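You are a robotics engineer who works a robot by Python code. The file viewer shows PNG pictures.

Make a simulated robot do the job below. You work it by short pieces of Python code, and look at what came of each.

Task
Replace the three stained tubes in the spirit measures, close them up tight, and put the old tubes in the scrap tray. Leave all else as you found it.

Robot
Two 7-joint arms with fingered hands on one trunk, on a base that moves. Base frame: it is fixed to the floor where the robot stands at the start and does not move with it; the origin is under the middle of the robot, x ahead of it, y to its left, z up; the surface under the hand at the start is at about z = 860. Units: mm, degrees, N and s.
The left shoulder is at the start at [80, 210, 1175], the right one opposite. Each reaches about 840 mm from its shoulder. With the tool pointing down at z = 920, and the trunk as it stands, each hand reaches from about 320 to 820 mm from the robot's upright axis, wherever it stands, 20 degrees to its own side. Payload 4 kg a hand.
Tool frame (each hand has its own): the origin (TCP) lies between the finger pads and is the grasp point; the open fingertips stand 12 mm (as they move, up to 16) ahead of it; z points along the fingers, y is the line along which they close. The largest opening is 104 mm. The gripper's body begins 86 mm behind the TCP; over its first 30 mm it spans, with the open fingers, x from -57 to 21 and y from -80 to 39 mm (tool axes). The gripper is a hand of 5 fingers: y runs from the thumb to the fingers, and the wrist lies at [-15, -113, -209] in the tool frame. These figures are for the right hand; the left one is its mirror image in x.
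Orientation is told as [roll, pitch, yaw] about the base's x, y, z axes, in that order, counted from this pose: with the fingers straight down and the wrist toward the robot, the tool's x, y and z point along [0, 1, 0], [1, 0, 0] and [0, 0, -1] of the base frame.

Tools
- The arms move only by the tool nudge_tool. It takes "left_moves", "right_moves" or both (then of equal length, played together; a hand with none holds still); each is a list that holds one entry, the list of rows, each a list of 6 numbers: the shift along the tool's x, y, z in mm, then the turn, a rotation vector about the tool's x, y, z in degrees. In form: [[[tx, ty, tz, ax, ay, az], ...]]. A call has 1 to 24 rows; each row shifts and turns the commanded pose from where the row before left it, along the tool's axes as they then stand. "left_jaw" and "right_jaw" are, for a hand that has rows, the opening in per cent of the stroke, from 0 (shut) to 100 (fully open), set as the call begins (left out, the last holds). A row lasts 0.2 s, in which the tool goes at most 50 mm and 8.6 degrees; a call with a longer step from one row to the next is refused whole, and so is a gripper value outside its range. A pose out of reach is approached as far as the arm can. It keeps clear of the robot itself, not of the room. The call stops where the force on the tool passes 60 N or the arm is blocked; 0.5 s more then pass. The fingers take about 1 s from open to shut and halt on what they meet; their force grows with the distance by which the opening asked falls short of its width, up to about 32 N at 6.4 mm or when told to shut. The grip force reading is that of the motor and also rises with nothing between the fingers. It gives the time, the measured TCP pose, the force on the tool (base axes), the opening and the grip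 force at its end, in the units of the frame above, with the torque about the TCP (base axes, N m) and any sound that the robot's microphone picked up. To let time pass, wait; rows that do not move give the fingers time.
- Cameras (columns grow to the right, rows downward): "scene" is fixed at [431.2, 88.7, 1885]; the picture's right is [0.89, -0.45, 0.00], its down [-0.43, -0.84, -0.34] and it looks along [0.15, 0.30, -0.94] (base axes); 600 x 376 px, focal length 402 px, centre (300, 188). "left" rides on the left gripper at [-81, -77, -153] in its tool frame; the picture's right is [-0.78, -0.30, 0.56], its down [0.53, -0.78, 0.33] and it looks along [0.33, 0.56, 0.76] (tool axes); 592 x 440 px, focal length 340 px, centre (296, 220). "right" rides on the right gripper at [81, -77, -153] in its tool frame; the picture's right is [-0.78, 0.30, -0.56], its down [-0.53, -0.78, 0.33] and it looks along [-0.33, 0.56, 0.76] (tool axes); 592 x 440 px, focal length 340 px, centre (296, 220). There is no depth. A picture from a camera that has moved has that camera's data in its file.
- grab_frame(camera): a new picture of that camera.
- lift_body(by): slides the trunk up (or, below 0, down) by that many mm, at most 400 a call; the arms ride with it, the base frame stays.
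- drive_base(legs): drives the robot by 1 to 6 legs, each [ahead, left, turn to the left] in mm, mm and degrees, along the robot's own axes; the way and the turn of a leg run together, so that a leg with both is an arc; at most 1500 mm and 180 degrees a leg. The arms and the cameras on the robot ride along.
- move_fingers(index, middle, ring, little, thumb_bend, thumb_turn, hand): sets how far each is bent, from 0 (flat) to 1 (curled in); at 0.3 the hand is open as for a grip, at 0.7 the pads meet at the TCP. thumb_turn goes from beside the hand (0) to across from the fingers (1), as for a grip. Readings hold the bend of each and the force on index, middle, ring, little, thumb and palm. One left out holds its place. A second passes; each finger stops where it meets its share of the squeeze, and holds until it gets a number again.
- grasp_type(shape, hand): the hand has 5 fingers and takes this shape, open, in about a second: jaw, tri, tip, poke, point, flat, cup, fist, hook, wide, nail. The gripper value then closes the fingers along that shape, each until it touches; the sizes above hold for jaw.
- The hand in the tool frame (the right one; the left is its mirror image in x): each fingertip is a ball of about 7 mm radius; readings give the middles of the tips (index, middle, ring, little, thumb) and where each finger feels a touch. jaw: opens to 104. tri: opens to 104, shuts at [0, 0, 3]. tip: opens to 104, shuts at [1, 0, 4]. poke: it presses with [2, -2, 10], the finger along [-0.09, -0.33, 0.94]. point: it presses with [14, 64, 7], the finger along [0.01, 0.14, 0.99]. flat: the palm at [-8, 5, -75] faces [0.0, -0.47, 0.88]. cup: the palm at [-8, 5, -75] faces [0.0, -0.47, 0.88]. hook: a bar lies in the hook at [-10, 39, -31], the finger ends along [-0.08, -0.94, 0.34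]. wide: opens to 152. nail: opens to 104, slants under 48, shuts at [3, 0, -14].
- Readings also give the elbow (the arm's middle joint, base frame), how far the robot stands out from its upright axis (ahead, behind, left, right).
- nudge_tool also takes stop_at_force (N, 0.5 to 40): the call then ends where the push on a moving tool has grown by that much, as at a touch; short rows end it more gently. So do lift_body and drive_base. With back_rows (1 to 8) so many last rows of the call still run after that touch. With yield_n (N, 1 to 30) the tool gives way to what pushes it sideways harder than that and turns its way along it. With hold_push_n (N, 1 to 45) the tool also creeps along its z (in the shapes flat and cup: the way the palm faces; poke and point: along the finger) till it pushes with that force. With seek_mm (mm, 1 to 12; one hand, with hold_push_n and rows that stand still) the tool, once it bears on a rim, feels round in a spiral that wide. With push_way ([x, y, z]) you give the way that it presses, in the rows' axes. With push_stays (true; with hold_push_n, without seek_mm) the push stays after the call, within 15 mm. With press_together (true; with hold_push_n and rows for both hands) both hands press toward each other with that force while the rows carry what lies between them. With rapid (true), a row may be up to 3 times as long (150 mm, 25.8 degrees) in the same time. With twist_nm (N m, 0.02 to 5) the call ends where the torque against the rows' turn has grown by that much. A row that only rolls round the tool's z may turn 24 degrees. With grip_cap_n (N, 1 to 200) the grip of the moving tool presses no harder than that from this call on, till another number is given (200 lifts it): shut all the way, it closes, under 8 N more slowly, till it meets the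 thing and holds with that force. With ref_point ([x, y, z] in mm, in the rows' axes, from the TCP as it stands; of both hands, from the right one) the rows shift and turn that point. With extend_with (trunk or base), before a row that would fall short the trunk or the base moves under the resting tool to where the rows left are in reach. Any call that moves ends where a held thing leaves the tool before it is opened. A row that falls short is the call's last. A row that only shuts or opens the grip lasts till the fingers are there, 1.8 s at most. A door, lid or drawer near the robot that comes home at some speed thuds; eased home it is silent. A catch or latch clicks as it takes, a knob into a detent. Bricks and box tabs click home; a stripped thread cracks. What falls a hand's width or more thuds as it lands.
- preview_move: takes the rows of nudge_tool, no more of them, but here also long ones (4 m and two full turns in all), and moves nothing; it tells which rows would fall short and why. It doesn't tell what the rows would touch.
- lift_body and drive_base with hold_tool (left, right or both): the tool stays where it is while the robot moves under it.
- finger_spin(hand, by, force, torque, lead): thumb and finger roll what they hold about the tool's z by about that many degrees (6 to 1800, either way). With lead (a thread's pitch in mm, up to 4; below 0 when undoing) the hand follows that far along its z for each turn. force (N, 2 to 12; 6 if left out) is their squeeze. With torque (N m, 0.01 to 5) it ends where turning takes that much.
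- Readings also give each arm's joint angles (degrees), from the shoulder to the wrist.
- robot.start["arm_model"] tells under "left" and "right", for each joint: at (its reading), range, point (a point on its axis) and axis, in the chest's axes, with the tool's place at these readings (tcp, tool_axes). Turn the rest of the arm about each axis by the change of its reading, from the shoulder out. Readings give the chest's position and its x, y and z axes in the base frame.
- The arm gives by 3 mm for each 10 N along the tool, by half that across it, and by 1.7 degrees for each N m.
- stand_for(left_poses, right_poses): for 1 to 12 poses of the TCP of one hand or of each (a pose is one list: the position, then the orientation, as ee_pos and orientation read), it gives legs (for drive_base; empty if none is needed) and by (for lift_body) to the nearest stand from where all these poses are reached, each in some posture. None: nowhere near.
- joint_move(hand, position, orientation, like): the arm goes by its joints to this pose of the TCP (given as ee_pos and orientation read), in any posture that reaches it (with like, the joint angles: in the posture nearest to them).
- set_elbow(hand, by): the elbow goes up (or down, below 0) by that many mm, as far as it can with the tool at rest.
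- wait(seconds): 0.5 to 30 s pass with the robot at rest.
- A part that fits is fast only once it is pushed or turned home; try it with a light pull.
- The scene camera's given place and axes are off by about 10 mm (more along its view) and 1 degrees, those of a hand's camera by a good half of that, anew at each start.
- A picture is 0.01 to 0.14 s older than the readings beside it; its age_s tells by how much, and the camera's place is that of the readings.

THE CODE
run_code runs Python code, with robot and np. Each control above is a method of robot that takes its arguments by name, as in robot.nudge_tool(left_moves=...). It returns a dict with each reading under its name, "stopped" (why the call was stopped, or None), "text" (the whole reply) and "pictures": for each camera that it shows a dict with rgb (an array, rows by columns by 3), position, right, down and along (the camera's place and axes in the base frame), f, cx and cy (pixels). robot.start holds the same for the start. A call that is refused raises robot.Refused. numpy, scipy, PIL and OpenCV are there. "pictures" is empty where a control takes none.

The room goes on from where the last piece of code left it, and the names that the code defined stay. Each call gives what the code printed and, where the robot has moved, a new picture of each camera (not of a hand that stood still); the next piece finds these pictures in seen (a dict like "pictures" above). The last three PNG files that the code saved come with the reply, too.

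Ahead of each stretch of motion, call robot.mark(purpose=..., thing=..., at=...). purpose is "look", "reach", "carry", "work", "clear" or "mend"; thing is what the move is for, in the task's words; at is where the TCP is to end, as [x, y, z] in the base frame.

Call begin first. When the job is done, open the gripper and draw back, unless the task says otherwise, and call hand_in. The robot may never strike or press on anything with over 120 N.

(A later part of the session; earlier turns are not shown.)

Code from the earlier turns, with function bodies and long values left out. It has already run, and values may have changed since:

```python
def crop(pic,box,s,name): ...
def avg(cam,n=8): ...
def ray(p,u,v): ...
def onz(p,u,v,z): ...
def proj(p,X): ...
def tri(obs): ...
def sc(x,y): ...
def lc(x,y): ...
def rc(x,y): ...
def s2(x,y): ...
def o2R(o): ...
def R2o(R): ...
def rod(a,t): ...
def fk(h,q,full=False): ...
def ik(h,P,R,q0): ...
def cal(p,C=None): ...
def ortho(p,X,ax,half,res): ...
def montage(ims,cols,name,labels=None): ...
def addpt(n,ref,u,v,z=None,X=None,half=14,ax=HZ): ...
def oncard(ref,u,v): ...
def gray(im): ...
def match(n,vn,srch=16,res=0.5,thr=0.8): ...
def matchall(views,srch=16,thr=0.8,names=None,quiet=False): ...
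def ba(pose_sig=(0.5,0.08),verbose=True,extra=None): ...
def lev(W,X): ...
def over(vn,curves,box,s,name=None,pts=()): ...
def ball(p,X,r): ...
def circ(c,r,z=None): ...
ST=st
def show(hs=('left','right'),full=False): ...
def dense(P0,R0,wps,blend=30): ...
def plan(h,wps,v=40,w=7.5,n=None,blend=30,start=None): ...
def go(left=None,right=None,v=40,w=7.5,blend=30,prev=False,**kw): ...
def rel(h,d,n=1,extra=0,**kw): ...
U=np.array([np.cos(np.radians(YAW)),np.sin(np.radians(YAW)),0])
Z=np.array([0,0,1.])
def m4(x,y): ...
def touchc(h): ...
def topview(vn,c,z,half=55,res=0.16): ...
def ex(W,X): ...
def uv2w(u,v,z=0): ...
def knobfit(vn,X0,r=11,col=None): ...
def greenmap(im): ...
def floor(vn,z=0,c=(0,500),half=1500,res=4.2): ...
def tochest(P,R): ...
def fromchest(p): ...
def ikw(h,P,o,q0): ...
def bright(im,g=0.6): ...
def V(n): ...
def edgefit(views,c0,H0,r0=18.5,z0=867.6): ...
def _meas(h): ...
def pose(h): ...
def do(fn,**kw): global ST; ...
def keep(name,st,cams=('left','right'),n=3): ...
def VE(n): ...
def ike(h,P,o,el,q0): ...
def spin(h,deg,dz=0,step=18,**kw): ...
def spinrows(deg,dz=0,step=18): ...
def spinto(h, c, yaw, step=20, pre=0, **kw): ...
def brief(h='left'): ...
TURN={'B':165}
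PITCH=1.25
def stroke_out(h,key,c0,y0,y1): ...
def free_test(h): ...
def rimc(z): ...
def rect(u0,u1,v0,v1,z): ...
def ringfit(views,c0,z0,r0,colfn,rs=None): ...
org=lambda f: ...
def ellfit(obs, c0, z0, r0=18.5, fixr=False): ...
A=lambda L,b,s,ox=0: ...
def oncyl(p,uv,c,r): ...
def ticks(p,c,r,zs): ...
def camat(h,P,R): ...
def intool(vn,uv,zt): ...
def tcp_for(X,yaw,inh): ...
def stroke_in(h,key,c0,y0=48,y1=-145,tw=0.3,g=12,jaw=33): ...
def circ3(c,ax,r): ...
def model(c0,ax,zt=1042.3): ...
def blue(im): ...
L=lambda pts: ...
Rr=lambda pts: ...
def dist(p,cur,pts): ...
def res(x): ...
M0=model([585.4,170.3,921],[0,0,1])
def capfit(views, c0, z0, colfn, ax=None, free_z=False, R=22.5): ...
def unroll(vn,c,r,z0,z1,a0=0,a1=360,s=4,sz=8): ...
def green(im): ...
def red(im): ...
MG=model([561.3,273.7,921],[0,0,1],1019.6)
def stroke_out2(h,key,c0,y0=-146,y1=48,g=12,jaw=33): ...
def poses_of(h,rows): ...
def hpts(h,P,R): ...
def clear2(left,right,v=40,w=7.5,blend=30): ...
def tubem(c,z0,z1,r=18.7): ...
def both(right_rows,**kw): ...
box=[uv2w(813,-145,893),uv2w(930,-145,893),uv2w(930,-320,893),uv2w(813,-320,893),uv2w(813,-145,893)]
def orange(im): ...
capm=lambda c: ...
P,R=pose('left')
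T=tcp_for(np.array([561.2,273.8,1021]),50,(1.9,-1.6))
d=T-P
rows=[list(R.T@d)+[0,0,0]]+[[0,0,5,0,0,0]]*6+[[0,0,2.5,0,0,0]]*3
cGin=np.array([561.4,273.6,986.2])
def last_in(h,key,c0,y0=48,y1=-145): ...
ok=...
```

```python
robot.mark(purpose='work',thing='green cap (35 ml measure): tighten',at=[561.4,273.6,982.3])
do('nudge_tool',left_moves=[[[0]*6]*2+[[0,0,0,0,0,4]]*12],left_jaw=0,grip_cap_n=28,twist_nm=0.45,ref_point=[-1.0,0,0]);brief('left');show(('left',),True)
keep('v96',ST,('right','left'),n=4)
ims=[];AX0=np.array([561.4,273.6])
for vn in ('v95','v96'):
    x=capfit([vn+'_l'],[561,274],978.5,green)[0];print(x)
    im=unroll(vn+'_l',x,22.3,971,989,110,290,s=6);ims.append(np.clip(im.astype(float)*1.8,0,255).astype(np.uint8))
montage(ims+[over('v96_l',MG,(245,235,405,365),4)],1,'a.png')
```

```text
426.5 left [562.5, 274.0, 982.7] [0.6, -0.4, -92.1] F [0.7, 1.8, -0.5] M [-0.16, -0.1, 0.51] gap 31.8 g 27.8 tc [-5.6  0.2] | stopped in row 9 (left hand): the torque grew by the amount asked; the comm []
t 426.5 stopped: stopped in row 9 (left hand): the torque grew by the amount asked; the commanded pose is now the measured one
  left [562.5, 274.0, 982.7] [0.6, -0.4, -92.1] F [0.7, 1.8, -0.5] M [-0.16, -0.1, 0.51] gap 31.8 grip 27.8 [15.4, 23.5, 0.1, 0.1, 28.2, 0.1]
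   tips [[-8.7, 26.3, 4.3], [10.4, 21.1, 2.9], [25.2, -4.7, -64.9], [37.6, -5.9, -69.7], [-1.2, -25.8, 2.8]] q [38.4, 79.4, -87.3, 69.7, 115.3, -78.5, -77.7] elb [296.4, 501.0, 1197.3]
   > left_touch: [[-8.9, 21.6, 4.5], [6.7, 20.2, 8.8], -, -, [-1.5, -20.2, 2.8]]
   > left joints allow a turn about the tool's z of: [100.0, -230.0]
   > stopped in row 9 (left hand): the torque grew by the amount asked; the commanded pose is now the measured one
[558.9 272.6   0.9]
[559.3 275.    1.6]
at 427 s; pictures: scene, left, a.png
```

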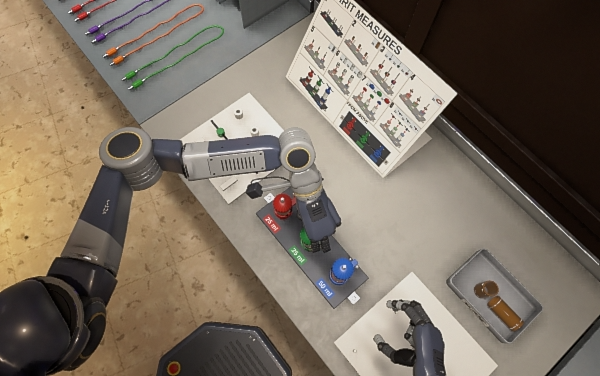

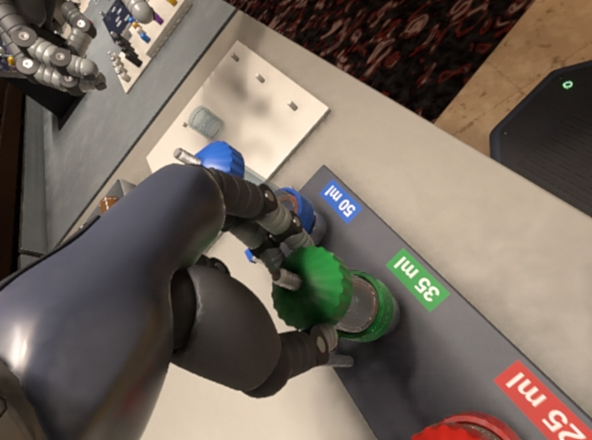

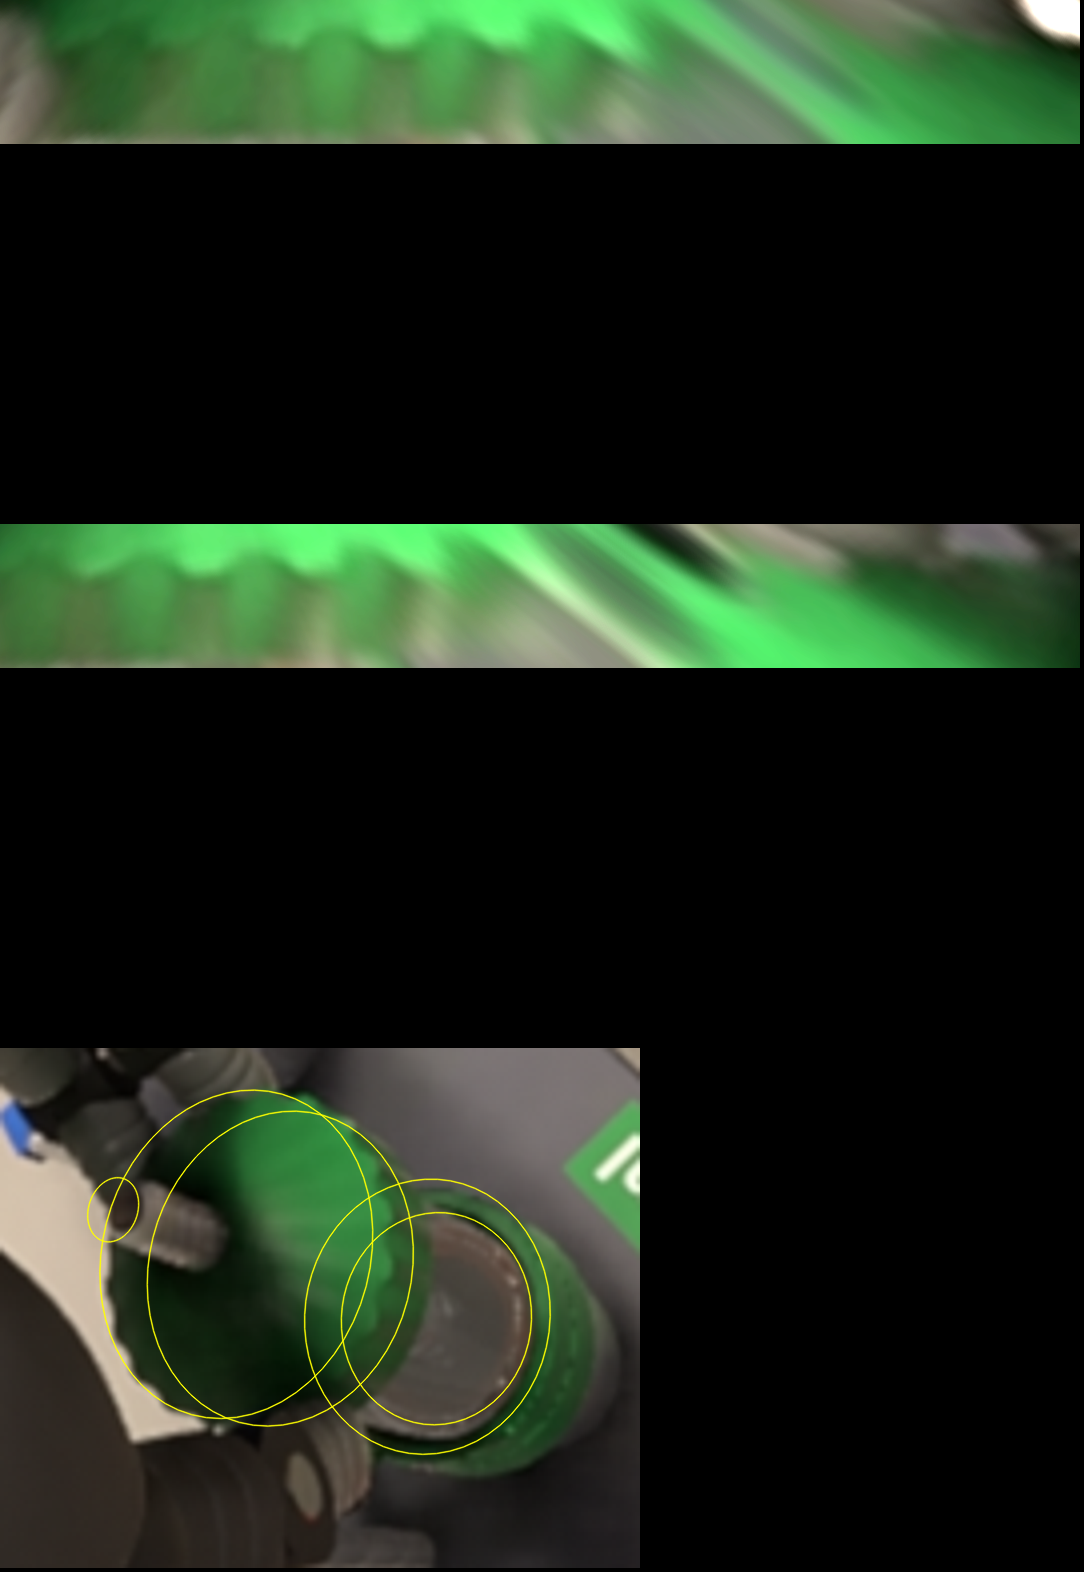

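```python
AX0=np.array([538.3,375.0])
for vs in (['v77_l'],['v94_l'],['v91_r'],['v89_r'],['v90_l'],['v77_l','v94_l','v91_r','v89_r','v90_l']): print(vs,capfit(vs,[538.3,375],964,red,free_z=len(vs)>1))
MR=model([538.3,375,921],[0,0,1],1004.8)
montage([over('v94_l',MR,(455,210,592,420),3),over('v89_r',MR,(120,70,270,220),4),over('v90_l',MR,(430,110,570,250),4)],3,'a.png')
```

```text
['v77_l'] (array([537. , 376.9,   1.2]), np.float64(-0.426))
['v94_l'] (array([5.366e+02, 3.765e+02, 3.000e-01]), np.float64(-0.378))
['v91_r'] (array([538.9, 373.6,   1.4]), np.float64(-0.303))
['v89_r'] (array([537.8, 373.8,   1.3]), np.float64(-0.292))
['v90_l'] (array([538. , 375.8,   1.5]), np.float64(-0.425))
['v77_l', 'v94_l', 'v91_r', 'v89_r', 'v90_l'] (array([536.9, 376.3,  -1.6]), np.float64(-1.456))
at 427 s; pictures: a.png
```

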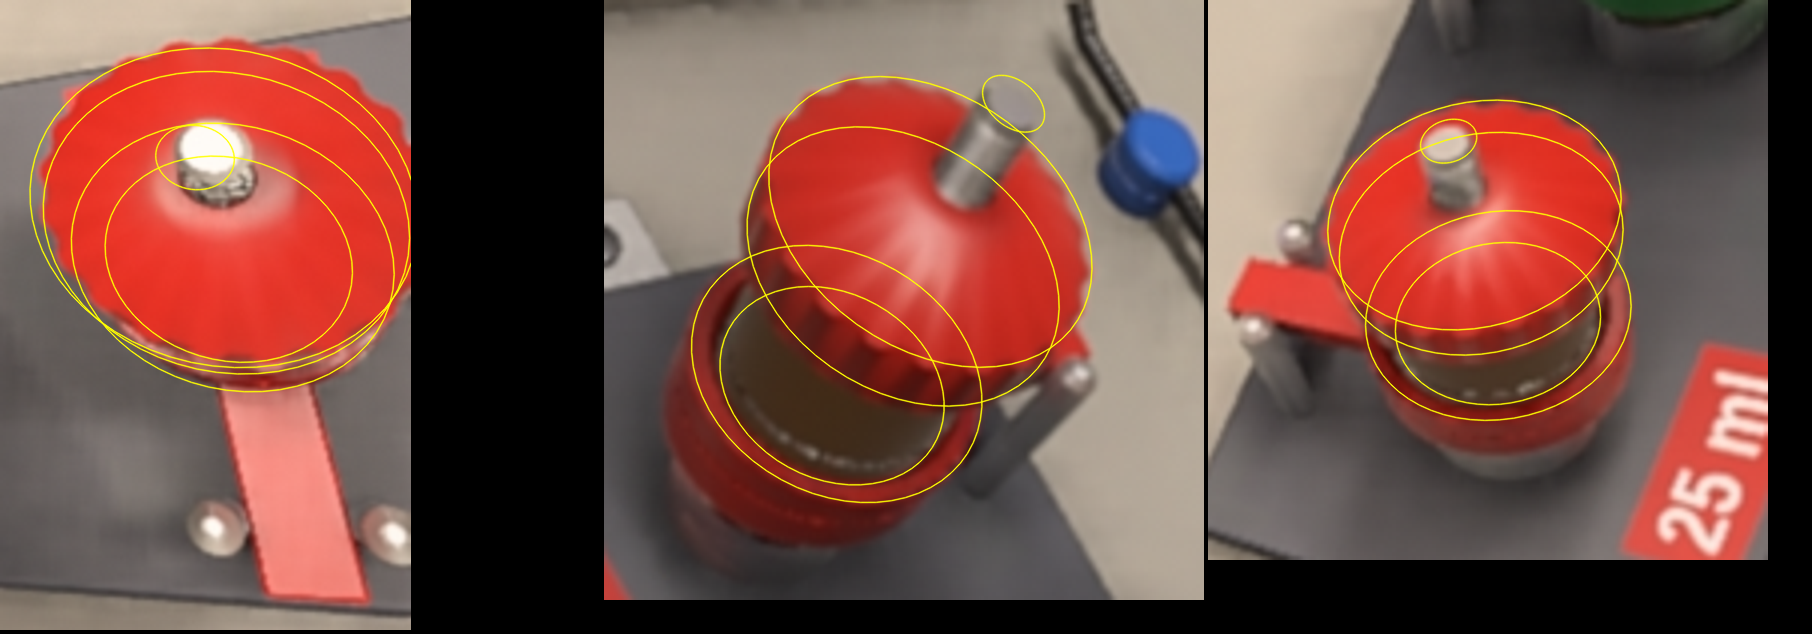

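```python
cR=np.array([537.6,375.7,967.6])
path=[([561.5,274,1036],-98),(np.r_[cR[:2],1032],-135),(np.r_[cR[:2],1000],-142),(cR,-142)]
rows=plan('left',path,w=8.3,blend=22)
print(len(rows),robot.preview_move(left_moves=[rows+[[0,0,0,0,0,-48.5]]*4])['text'])
print(robot.preview_move(left_moves=[rows+[[0,0,0,0,0,8]]])['text'])
```

```text
9 every row is in reach
left fingertips at the last pose, as now bent (base frame): [[563.0, 390.0, 964.0], [546.0, 399.0, 965.0], [517.0, 387.0, 1033.0], [507.0, 394.0, 1038.0], [524.0, 355.0, 965.0]]
every row is in reach
left fingertips at the last pose, as now bent (base frame): [[513.0, 371.0, 964.0], [526.0, 356.0, 965.0], [557.0, 356.0, 1033.0], [563.0, 346.0, 1038.0], [562.0, 389.0, 965.0]]
at 427 s; pictures: scene
```

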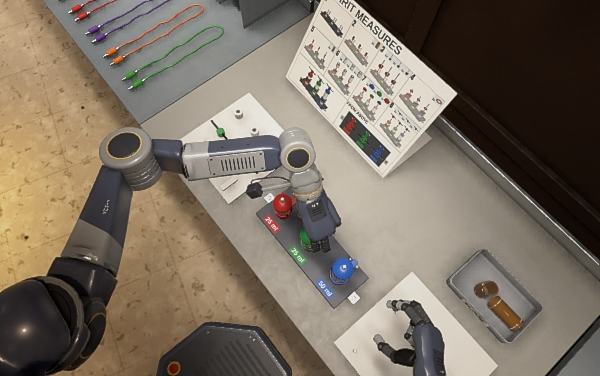

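```python
robot.mark(purpose='clear',thing='green cap',at=[561.5,274,1036])
do('nudge_tool',left_moves=[[[0]*6]],left_jaw=58);brief('left')
robot.mark(purpose='reach',thing='red cap (25 ml measure)',at=cR.tolist())
path=[([561.5,274,1040],-98),(np.r_[cR[:2],1036],-135),(np.r_[cR[:2],1000],-142),(cR,-142)]
go(left=path,w=8.3,v=32,blend=20);brief('left')
keep('v97',ST,('right','left'),n=3)
AX0=np.array([538.3,375.0]);print(capfit(['v97_l'],cR,963,red))
montage([over('v97_l',MR,(245,235,405,365),4),over('v97_r',MG+MR+M0,(40,140,240,320),3)],2,'a.png')
```

```text
428.0 left [562.8, 273.5, 982.3] [0.3, -0.2, -92.9] F [-0.9, -0.6, -0.2] M [0.01, 0.0, 0.0] gap 59.7 g 0.1 tc [-1.9 -0.4] | None []
430.5 left [539.5, 376.6, 968.4] [-0.2, -0.1, -142.7] F [-0.4, 1.1, 0.5] M [0.03, -0.01, -0.03] gap 59.7 g 0.0 tc [-1.9 -0.4] | None []
(array([537.3, 374.3,   0.9]), np.float64(-0.172))
at 431 s; pictures: scene, left, a.png
```

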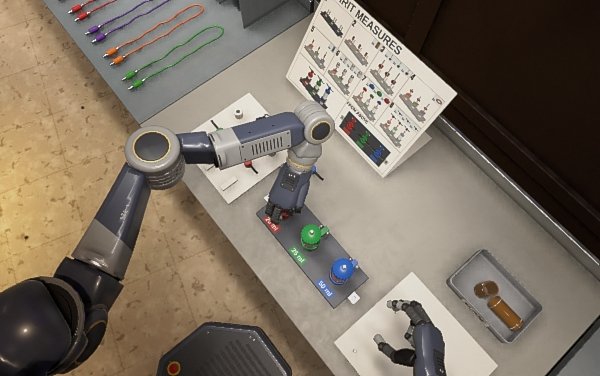

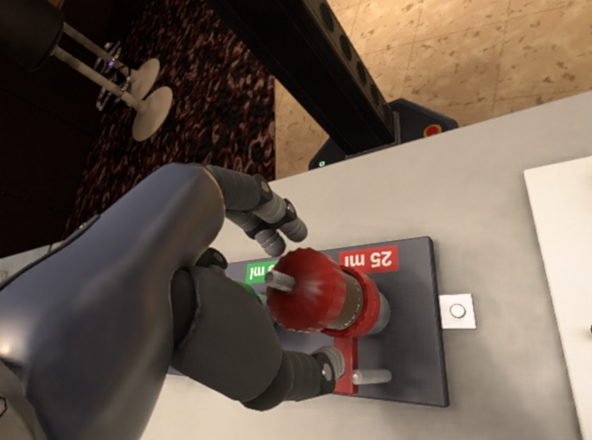

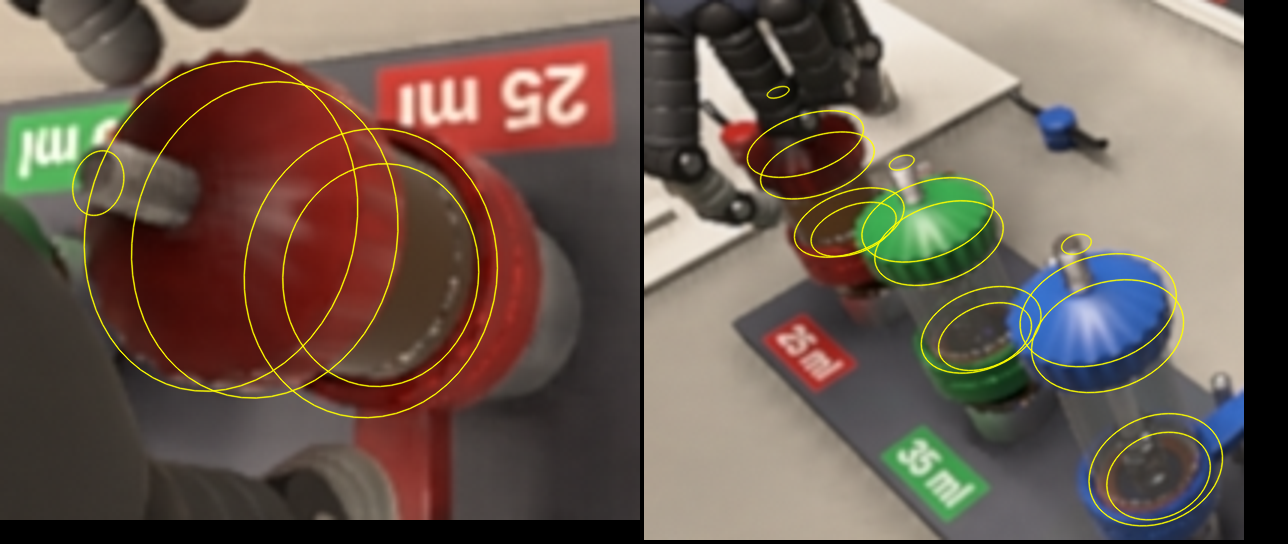

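```python
robot.mark(purpose='work',thing='red cap (25 ml measure): unscrew',at=cR.tolist())
P,R=pose('left');d=R.T@np.array([-1.5,-1.5,-0.5])
do('nudge_tool',left_moves=[[[float(a) for a in d]+[0,0,0]]+[[0]*6]*2+[[0,0,0,0,0,-5]]*7],left_jaw=0,grip_cap_n=25,twist_nm=0.7);brief('left');show(('left',),True)
cR=np.array([537.6,375.2,967.6])
if not ST['stopped'] and abs(ST['left_moment'][2])<0.15:
    y=R2o(pose('left')[1])[2];TURN['R']=32+48-y
    spinto('left',cR+Z*(TURN['R']/360*PITCH),48,step=19,grip_cap_n=12,twist_nm=0.4);brief('left')
    if not ST['stopped']: stroke_out2('left','R',cR)
keep('v98',ST,('right','left'),n=3)
montage([over('v98_l',MR,(245,235,405,365),4),over('v98_r',MR,(40,140,240,320),3)],2,'a.png')
```

```text
433.4 left [538.8, 375.9, 967.6] [-0.1, -0.1, -107.9] F [-0.3, 0.6, 1.3] M [0.03, 0.01, -0.02] gap 35.0 g 25.4 tc [-0.  -0.3] | None []
t 433.4 stopped: None
  left [538.8, 375.9, 967.6] [-0.1, -0.1, -107.9] F [-0.3, 0.6, 1.3] M [0.03, 0.01, -0.02] gap 35.0 grip 25.4 [11.7, 10.1, 0.0, 0.0, 22.2, 0.0]
   tips [[-8.3, 24.6, 4.1], [9.6, 24.1, 2.7], [24.2, -4.0, -64.6], [36.6, -5.4, -70.2], [-5.0, -26.0, 3.2]] q [41.3, 81.1, -90.5, 56.4, 118.5, -94.6, -105.3] elb [286.4, 512.6, 1205.3]
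   > left_touch: [[-5.7, 21.5, 4.7], [9.3, 19.8, 3.3], -, -, [-4.9, -21.8, 3.3]]
   > left joints allow a turn about the tool's z of: [80.0, -90.0]
435.9 left [538.8, 373.0, 968.9] [0.1, -0.5, 47.6] F [-1.3, -1.4, -0.6] M [-0.03, 0.0, -0.03] gap 37.2 g 11.6 tc [ 1.5 -0.3] | None []
443.9 left [538.2, 375.3, 970.6] [0.1, -0.1, 47.7] F [0.3, -0.8, 0.6] M [-0.04, -0.05, -0.02] gap 38.6 g 11.9 tc [ 0.3 -0.1] | None []
   turned 381.47429964024025
at 444 s; pictures: scene, left, a.png
```

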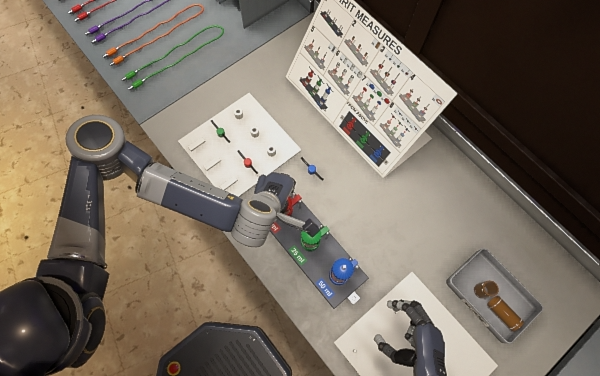

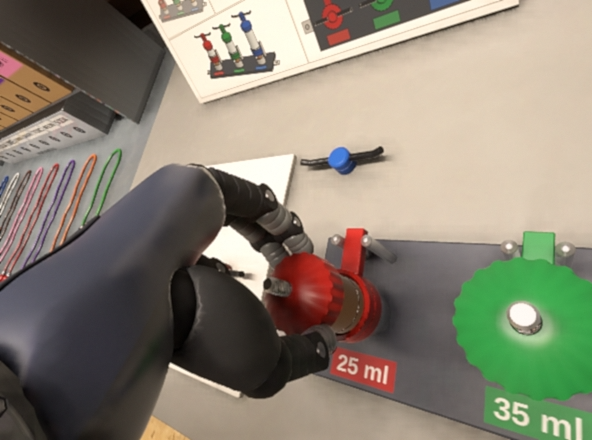

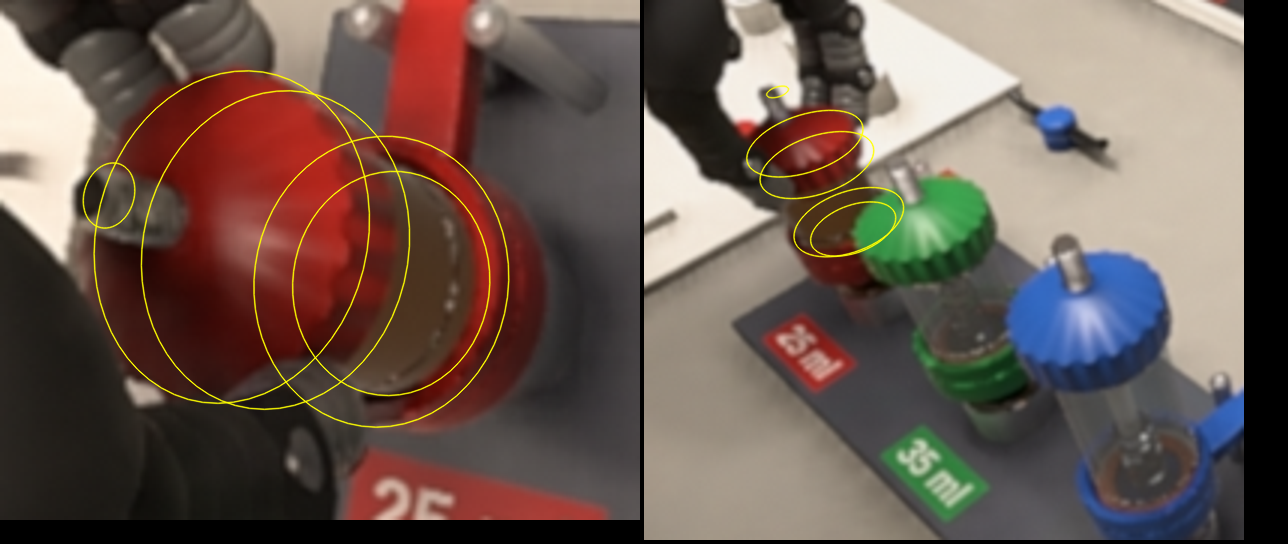

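```python
ok=True
for i in range(3):
    ok=stroke_out2('left','R',cR)
    if not ok or np.abs(touchc('left')[0]).max()>5: ok=False;break
if ok:
    keep('v99',ST,('left','right'),n=3)
    ok=stroke_out2('left','R',cR+Z*0.3,y0=-148,y1=52,g=10,jaw=31)
if ok:
    robot.mark(purpose='carry',thing='red cap: lift off the spindle',at=[537.6,375.2,1020])
    rel('left',[0,0,6],n=3,stop_at_force=3);brief('left')
keep('v100',ST,('left','right'),n=3)
montage([over('v99_l',MR,(235,225,425,395),3),over('v100_l',MR,(235,225,425,395),3),over('v99_r',MR,(40,140,170,270),4),over('v100_r',MR,(40,140,170,270),4)],2,'a.png')
```

```text
453.0 left [538.9, 375.1, 969.3] [0.3, -0.2, 48.0] F [-1.1, 0.0, 2.4] M [0.02, 0.07, -0.05] gap 37.0 g 11.6 tc [1.5 0.4] | None []
   turned 575.4742996402402
461.2 left [538.6, 374.7, 971.3] [0.0, 0.0, 48.2] F [0.0, -0.4, 1.5] M [-0.05, 0.03, -0.04] gap 37.6 g 12.2 tc [4.9 1. ] | None []
   turned 769.4742996402402
469.1 left [537.4, 374.0, 971.4] [-0.1, -0.2, 48.1] F [0.4, -0.4, 2.9] M [-0.05, 0.03, -0.07] gap 37.3 g 11.9 tc [ 2.1 -0.1] | None []
   turned 963.4742996402402
477.2 left [537.7, 375.5, 971.0] [0.1, 0.1, 52.1] F [1.2, 0.3, -0.7] M [0.02, -0.02, 0.02] gap 38.7 g 6.6 tc [0.7 0.6] | None []
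   turned 1163.4742996402401
478.3 left [537.4, 376.1, 978.2] [0.3, 0.0, 52.0] F [0.4, 0.0, 0.0] M [0.01, -0.01, 0.0] gap 38.9 g 6.9 tc [0.7 0.6] | None []
at 478 s; pictures: scene, left, a.png
```

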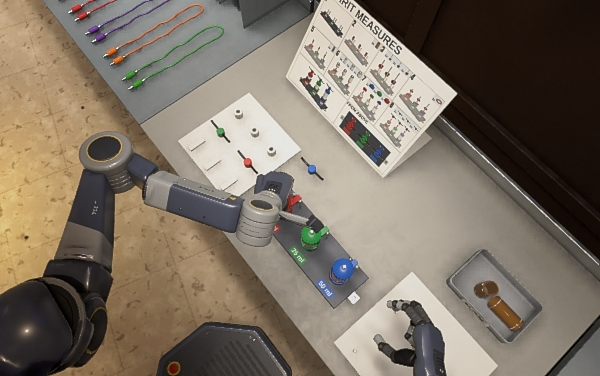

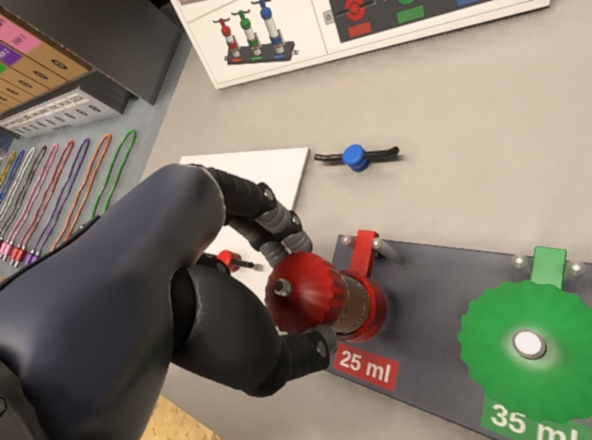

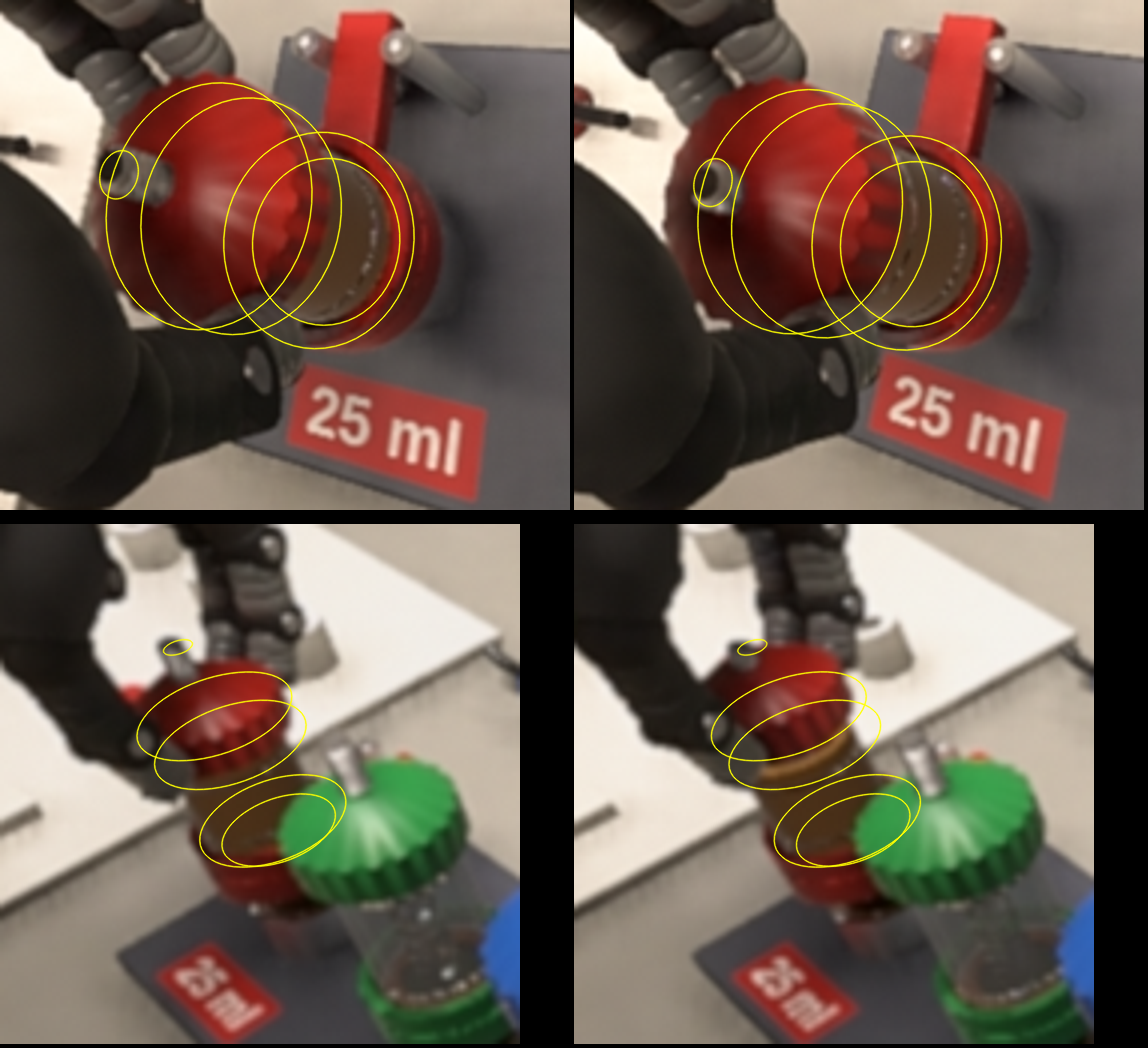

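```python
LW=uv2w(640,480,1050);tR=np.array([537.6,375.3,946.5])
Lp=[([537.6,375.6,1030],52),([538,392,1042],48),(uv2w(630,355,1050),15),(LW,-25)]
Rp=[([590,150,1095],(24,-6,42)),([560,280,1090],(8,-2,50)),(np.r_[tR[:2],1070],55),(np.r_[tR[:2],1000],55)]
clear2(Lp,Rp,blend=20);go(left=Lp,right=Rp+[(tR,55)],blend=20,prev=True)
q=ike('right',tR,(0,0,55),[400,-330,0],np.array(ST['right_joint angles'])) if False else None
```

```text
[ 538.  376. 1000.] [ 599.   58. 1068.] [38. -9. 36.] 225
[ 538.  385. 1037.] [ 596.   92. 1078.] [32. -8. 38.] 208
[ 537.  408. 1043.] [ 592.  126. 1088.] [28. -7. 41.] 199
[ 537.  430. 1045.] [ 587.  160. 1094.] [23. -6. 43.] 190
[ 536.  451. 1047.] [ 580.  195. 1093.] [18. -5. 45.] 184
[ 535.  472. 1049.] [ 572.  230. 1092.] [14. -4. 47.] 180
[ 534.  494. 1050.] [ 564.  264. 1091.] [10. -3. 49.] 170
[ 530.  517. 1050.] [ 556.  299. 1086.] [ 6. -2. 51.] 160
[ 527.  540. 1050.] [ 548.  333. 1079.] [ 4. -1. 53.] 153
[ 524.  563. 1050.] [ 540.  366. 1070.] [ 1. -0. 55.] 149
[ 520.  587. 1050.] [ 538.  375. 1037.] [-0.  0. 55.] 167
[ 518.  604. 1050.] [ 538.  375. 1011.] [-0.  0. 55.] 185
[ 517.  611. 1050.] [ 538.  375. 1000.] [-0.  0. 55.] 193
14 every row is in reach
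left fingertips at the last pose, as now bent (base frame): [[537.0, 591.0, 1046.0], [545.0, 607.0, 1046.0], [524.0, 634.0, 1116.0], [527.0, 646.0, 1121.0], [492.0, 621.0, 1047.0]]
right fingertips at the last pose, as now bent (base frame): [[548.0, 407.0, 942.0], [563.0, 397.0, 942.0], [553.0, 355.0, 1002.0], [562.0, 348.0, 1008.0], [517.0, 347.0, 943.0]]
at 478 s; pictures: scene
```

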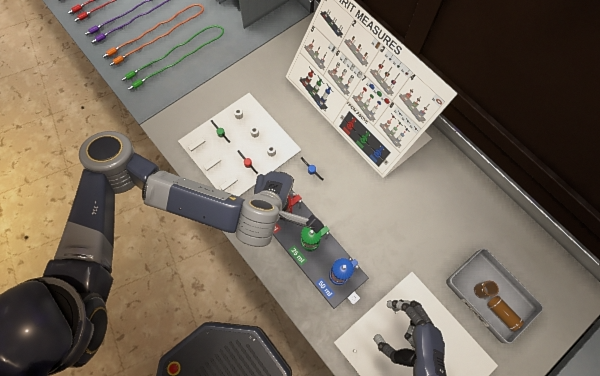

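```python
robot.mark(purpose='carry',thing='red cap: lift off and hold aside',at=LW.tolist())
go(left=[([537.5,375.8,1017],52)],v=20,left_jaw=27,grip_cap_n=9);brief('left')
robot.mark(purpose='reach',thing='stained tube of the 25 ml measure',at=tR.tolist())
Lp=[([538,392,1040],48),(uv2w(630,355,1050),15),(LW,-25)]
go(left=Lp,right=Rp,blend=25,right_jaw=54);brief('left');brief('right');show(('right',),True)
keep('v101',ST,('left','right'),n=4)
montage([over('v101_r',tubem(tR,921,956,18.2)+[circ(tR,4,995.3),circ(tR,23,925.5)],(170,225,360,395),4),over('v101_l',tubem(tR,921,956,18.2)+[circ(tR,23,925.5)],(442,0,592,150),4.5)],2,'a.png')
```

```text
479.2 left [537.4, 375.3, 1015.8] [0.3, 0.0, 52.0] F [0.2, 0.7, -0.6] M [0.0, 0.02, -0.01] gap 38.0 g 6.4 tc [0.7 0.6] | None []
482.8 left [516.5, 611.2, 1049.9] [-0.2, 0.0, -24.9] F [0.2, 0.0, 0.3] M [-0.02, -0.01, 0.02] gap 38.1 g 6.6 tc [0.7 0.6] | None []
482.8 right [537.5, 373.8, 998.5] [-0.1, 0.1, 54.9] F [0.0, 0.5, -0.2] M [-0.01, -0.01, 0.0] gap 55.3 g 0.0 tc [0.5 0. ] | None []
t 482.8 stopped: None
  right [537.5, 373.8, 998.5] [-0.1, 0.1, 54.9] F [0.0, 0.5, -0.2] M [-0.01, -0.01, 0.0] gap 55.3 grip 0.0 [0.0, 0.0, 0.0, 0.1, 0.0, 0.0]
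   tips [[8.7, 35.0, 4.2], [-8.2, 34.9, 4.0], [-24.4, -6.7, -55.6], [-36.1, -8.1, -61.6], [-0.1, -35.9, 2.5]] q [-15.3, 89.3, -98.5, 61.1, 68.4, -52.9, 44.0] elb [497.8, -28.2, 1251.9]
   > left_touch: [[-5.9, 21.6, 3.4], [8.0, 22.2, 4.7], -, -, [-0.8, -21.9, 3.1]]
   > left joints allow a turn about the tool's z of: [50.0, -190.0]
   > right joints allow a turn about the tool's z of: [80.0, -70.0]
at 483 s; pictures: scene, right, left, a.png
```

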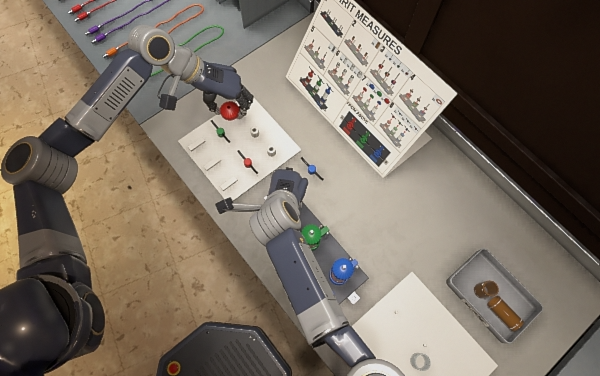

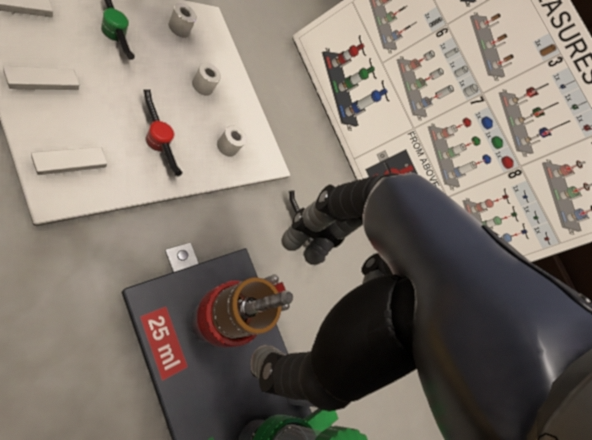

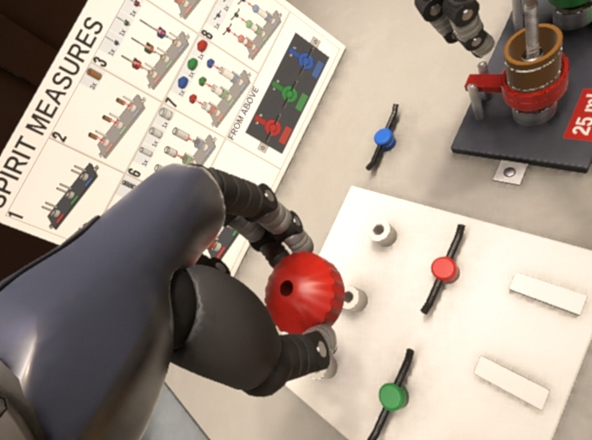

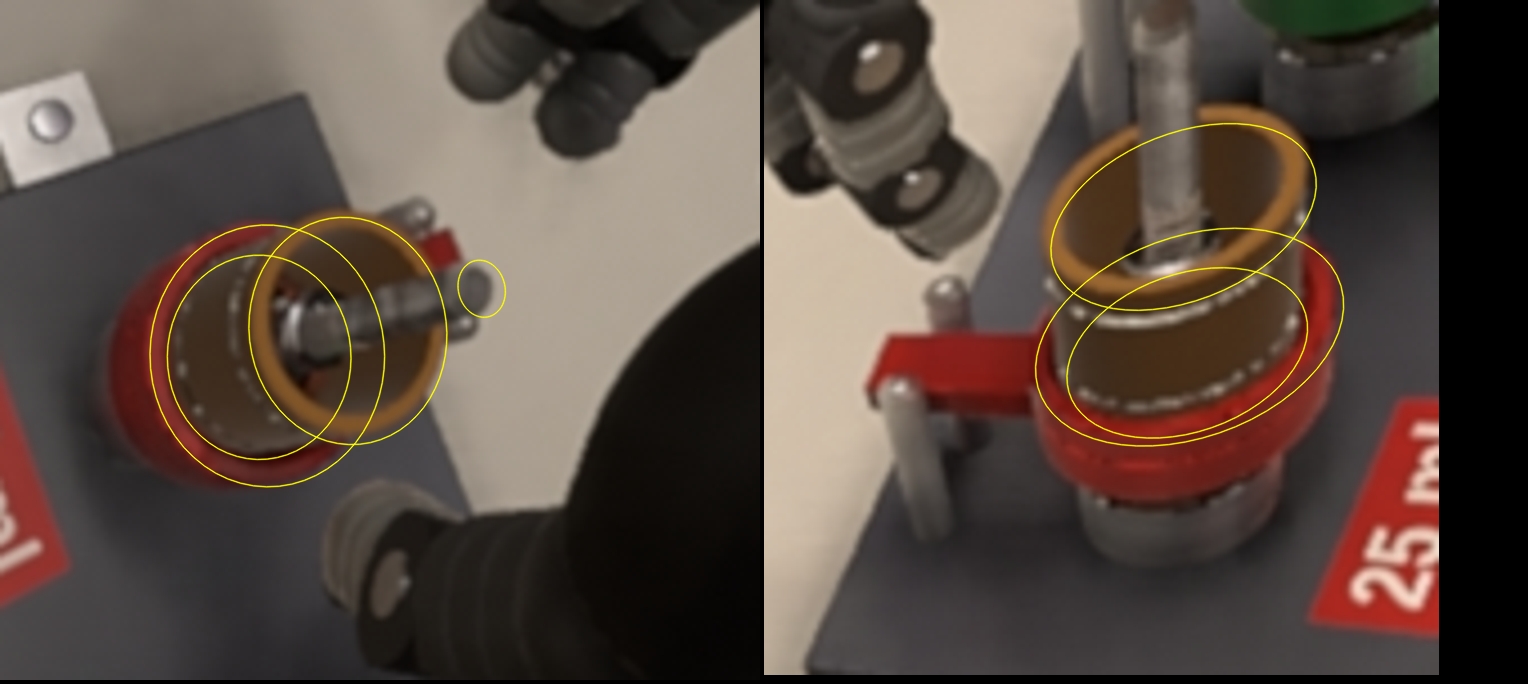

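```python
tR=np.array([537.8,375.7,948.5])
go(right=[(tR,55)],v=20);brief('right')
if not ST['stopped']:
    do('nudge_tool',right_moves=[[[0]*6]],right_jaw=22,grip_cap_n=9);brief('right')
    TR=uv2w(864,-169,890)
    robot.mark(purpose='carry',thing='stained 25 ml tube to the scrap tray',at=TR.tolist())
    rel('right',[0,0,10],n=3,stop_at_force=4);brief('right')
keep('v102',ST,('left','right'),n=3)
montage([np.array(crop(OLD['v102_l'],(442,0,592,150),4,'a.png')),np.array(crop(OLD['v102_r'],(190,235,360,385),4,'a.png'))],2,'a.png')
path=[(np.r_[tR[:2],1052],55),([640,320,1065],42),(np.r_[TR[:2],990]-U*12,13),(np.r_[TR[:2],935],13)]
go(right=path+[(TR-Z*3,13)],blend=18,prev=True)
print('card corner',onz(V('v68_s') if False else OLD['v68_s'],768/2,352/2,860))
```

```text
484.0 right [536.7, 375.1, 948.2] [0.0, 0.2, 54.9] F [-0.2, 0.3, -0.1] M [0.01, 0.03, 0.0] gap 55.3 g 0.0 tc [0.5 0. ] | None []
485.3 right [537.0, 375.0, 948.7] [-0.1, 0.1, 54.9] F [-0.6, 0.4, -0.5] M [0.0, 0.01, -0.03] gap 31.6 g 9.1 tc [-0.3  0.2] | None []
486.4 right [537.6, 375.2, 959.0] [-0.1, 0.1, 54.9] F [-0.3, -0.2, 0.3] M [-0.03, 0.01, 0.02] gap 29.5 g 8.5 tc [-0.6  0.3] | None []
19 every row is in reach
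right fingertips at the last pose, as now bent (base frame): [[899.0, 43.0, 882.0], [903.0, 26.0, 882.0], [880.0, 4.0, 951.0], [883.0, -8.0, 956.0], [858.0, 24.0, 884.0]]
card corner [817.02471044 341.7305441  860.        ]
at 486 s; pictures: scene, right, a.png
```

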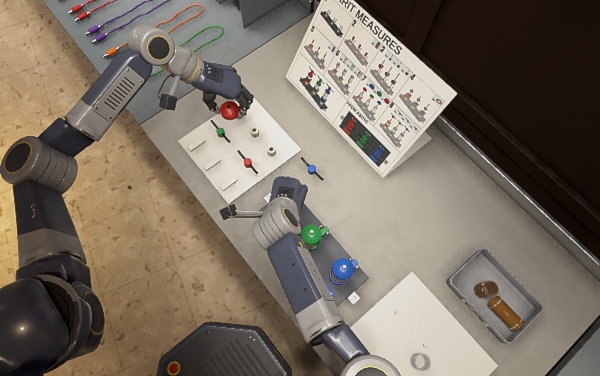

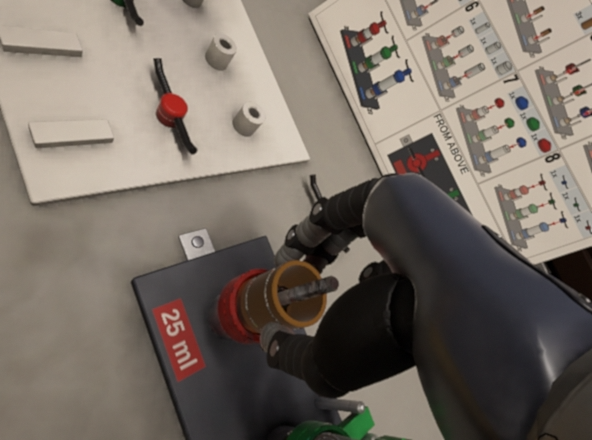

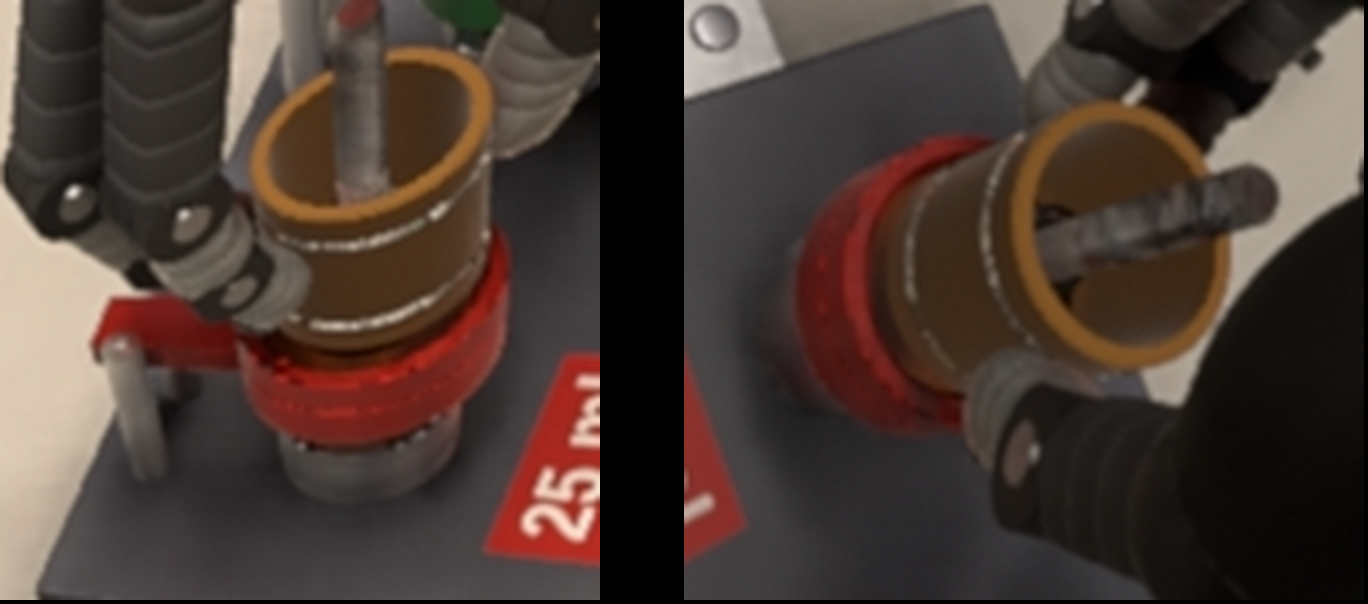

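```python
path=[(np.r_[tR[:2],1058],55),([640,320,1065],42),(np.r_[TR[:2],990]-U*12,13),(np.r_[TR[:2],932],13)]
go(right=path,blend=18,v=38);brief('right')
keep('v103',ST,('left','right'),n=3)
montage([over('v103_r',[box,circ(TR,18.2,862),circ([887,-13.2],18.2,911)],(90,130,430,440),2.5),over('v103_l',[circ(tR,23,925.5),circ(tR,17,921),circ(tR,4,995.3)],(442,0,592,150),4.5)],2,'a.png')
```

```text
490.7 right [881.2, 27.7, 932.0] [0.1, -0.2, 13.0] F [0.0, -0.4, -0.8] M [-0.02, 0.02, 0.03] gap 29.4 g 9.2 tc [-0.6  0.3] | None []
at 491 s; pictures: scene, right, a.png
```

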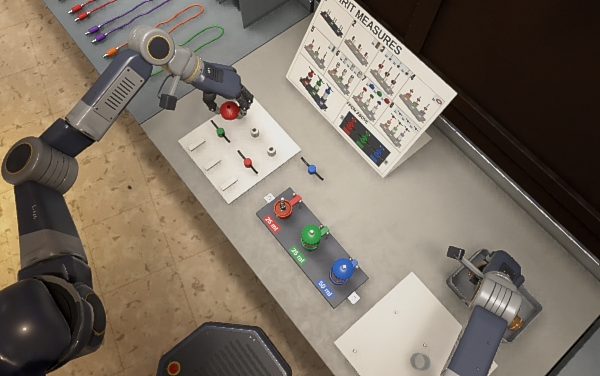

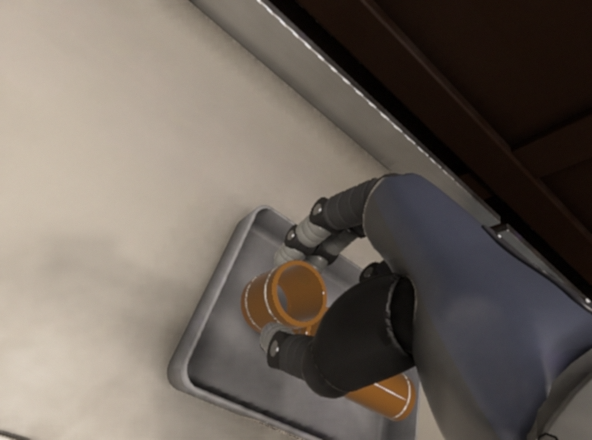

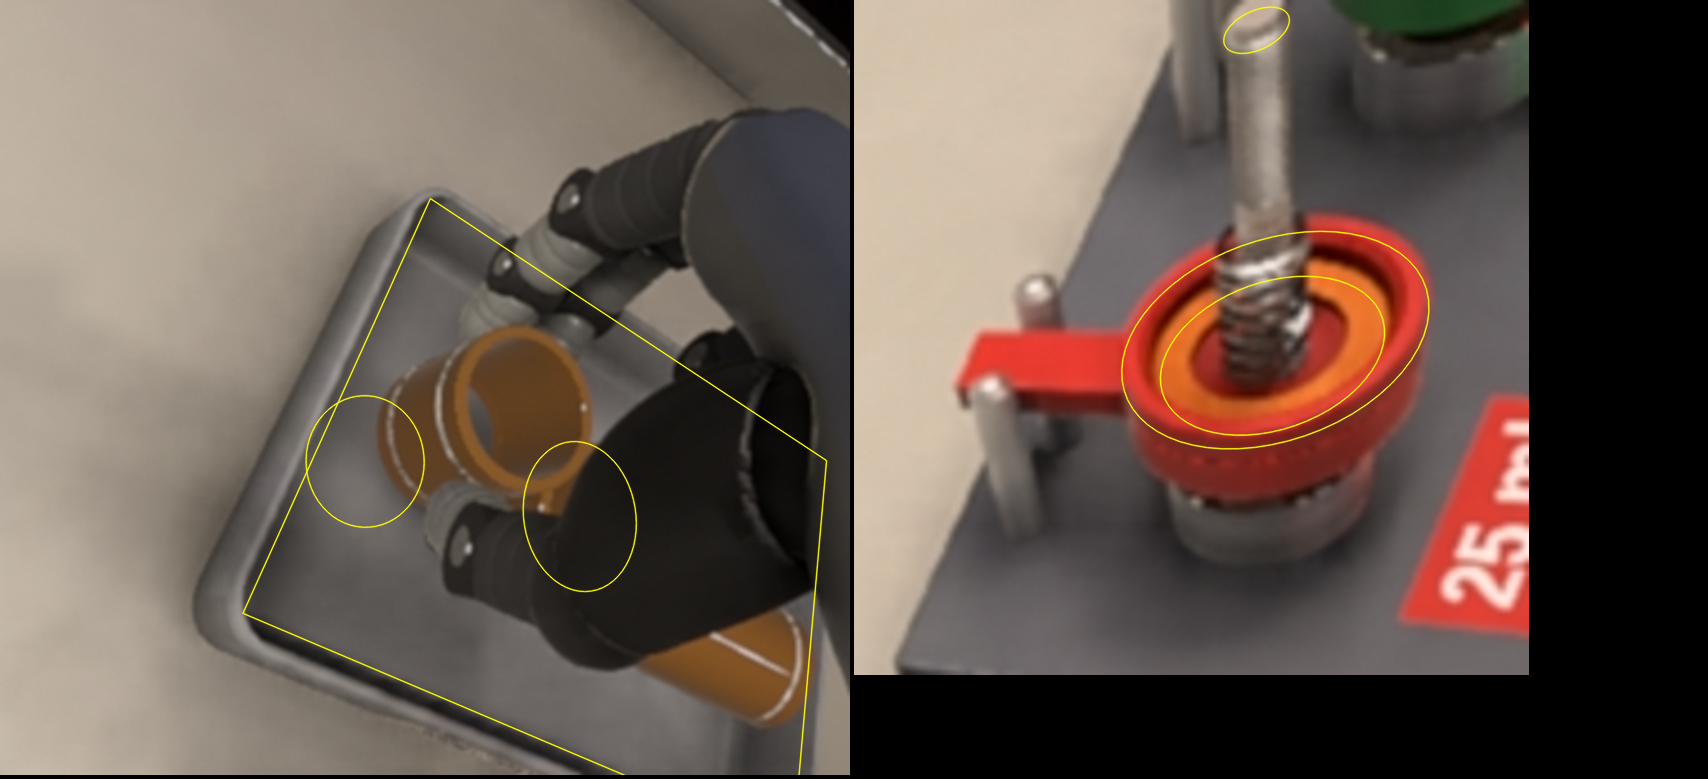

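```python
P,R=pose('right')
rows=[list(R.T@np.array([0,-0.2,-5.0]))+[0,0,0]]*7+[list(R.T@np.array([0,0,-2.5]))+[0,0,0]]*5
do('nudge_tool',right_moves=[[[float(a) for a in r] for r in rows]],stop_at_force=2.2);brief('right')
if ST['stopped'] and ST['right_ee_pos'][2]<893:
    robot.mark(purpose='clear',thing='stained 25 ml tube',at=(TR+Z*70).tolist())
    do('nudge_tool',right_moves=[[[0]*6]],right_jaw=45);brief('right')
keep('v104',ST,('right',),n=2)
```

```text
493.5 right [881.7, 28.1, 890.4] [0.0, -0.2, 13.0] F [0.0, 0.4, 0.7] M [0.0, 0.02, 0.0] gap 28.2 g 8.9 tc [ 0.1 -1.1] | stopped in row 11 (right hand): the force on the tool changed by as much as []
495.7 right [880.1, 27.6, 890.5] [0.0, -0.2, 13.0] F [-0.3, -0.1, -0.2] M [0.02, 0.01, 0.01] gap 46.7 g 0.1 tc [ 0.1 -0.5] | None []
at 496 s; pictures: scene, right
```

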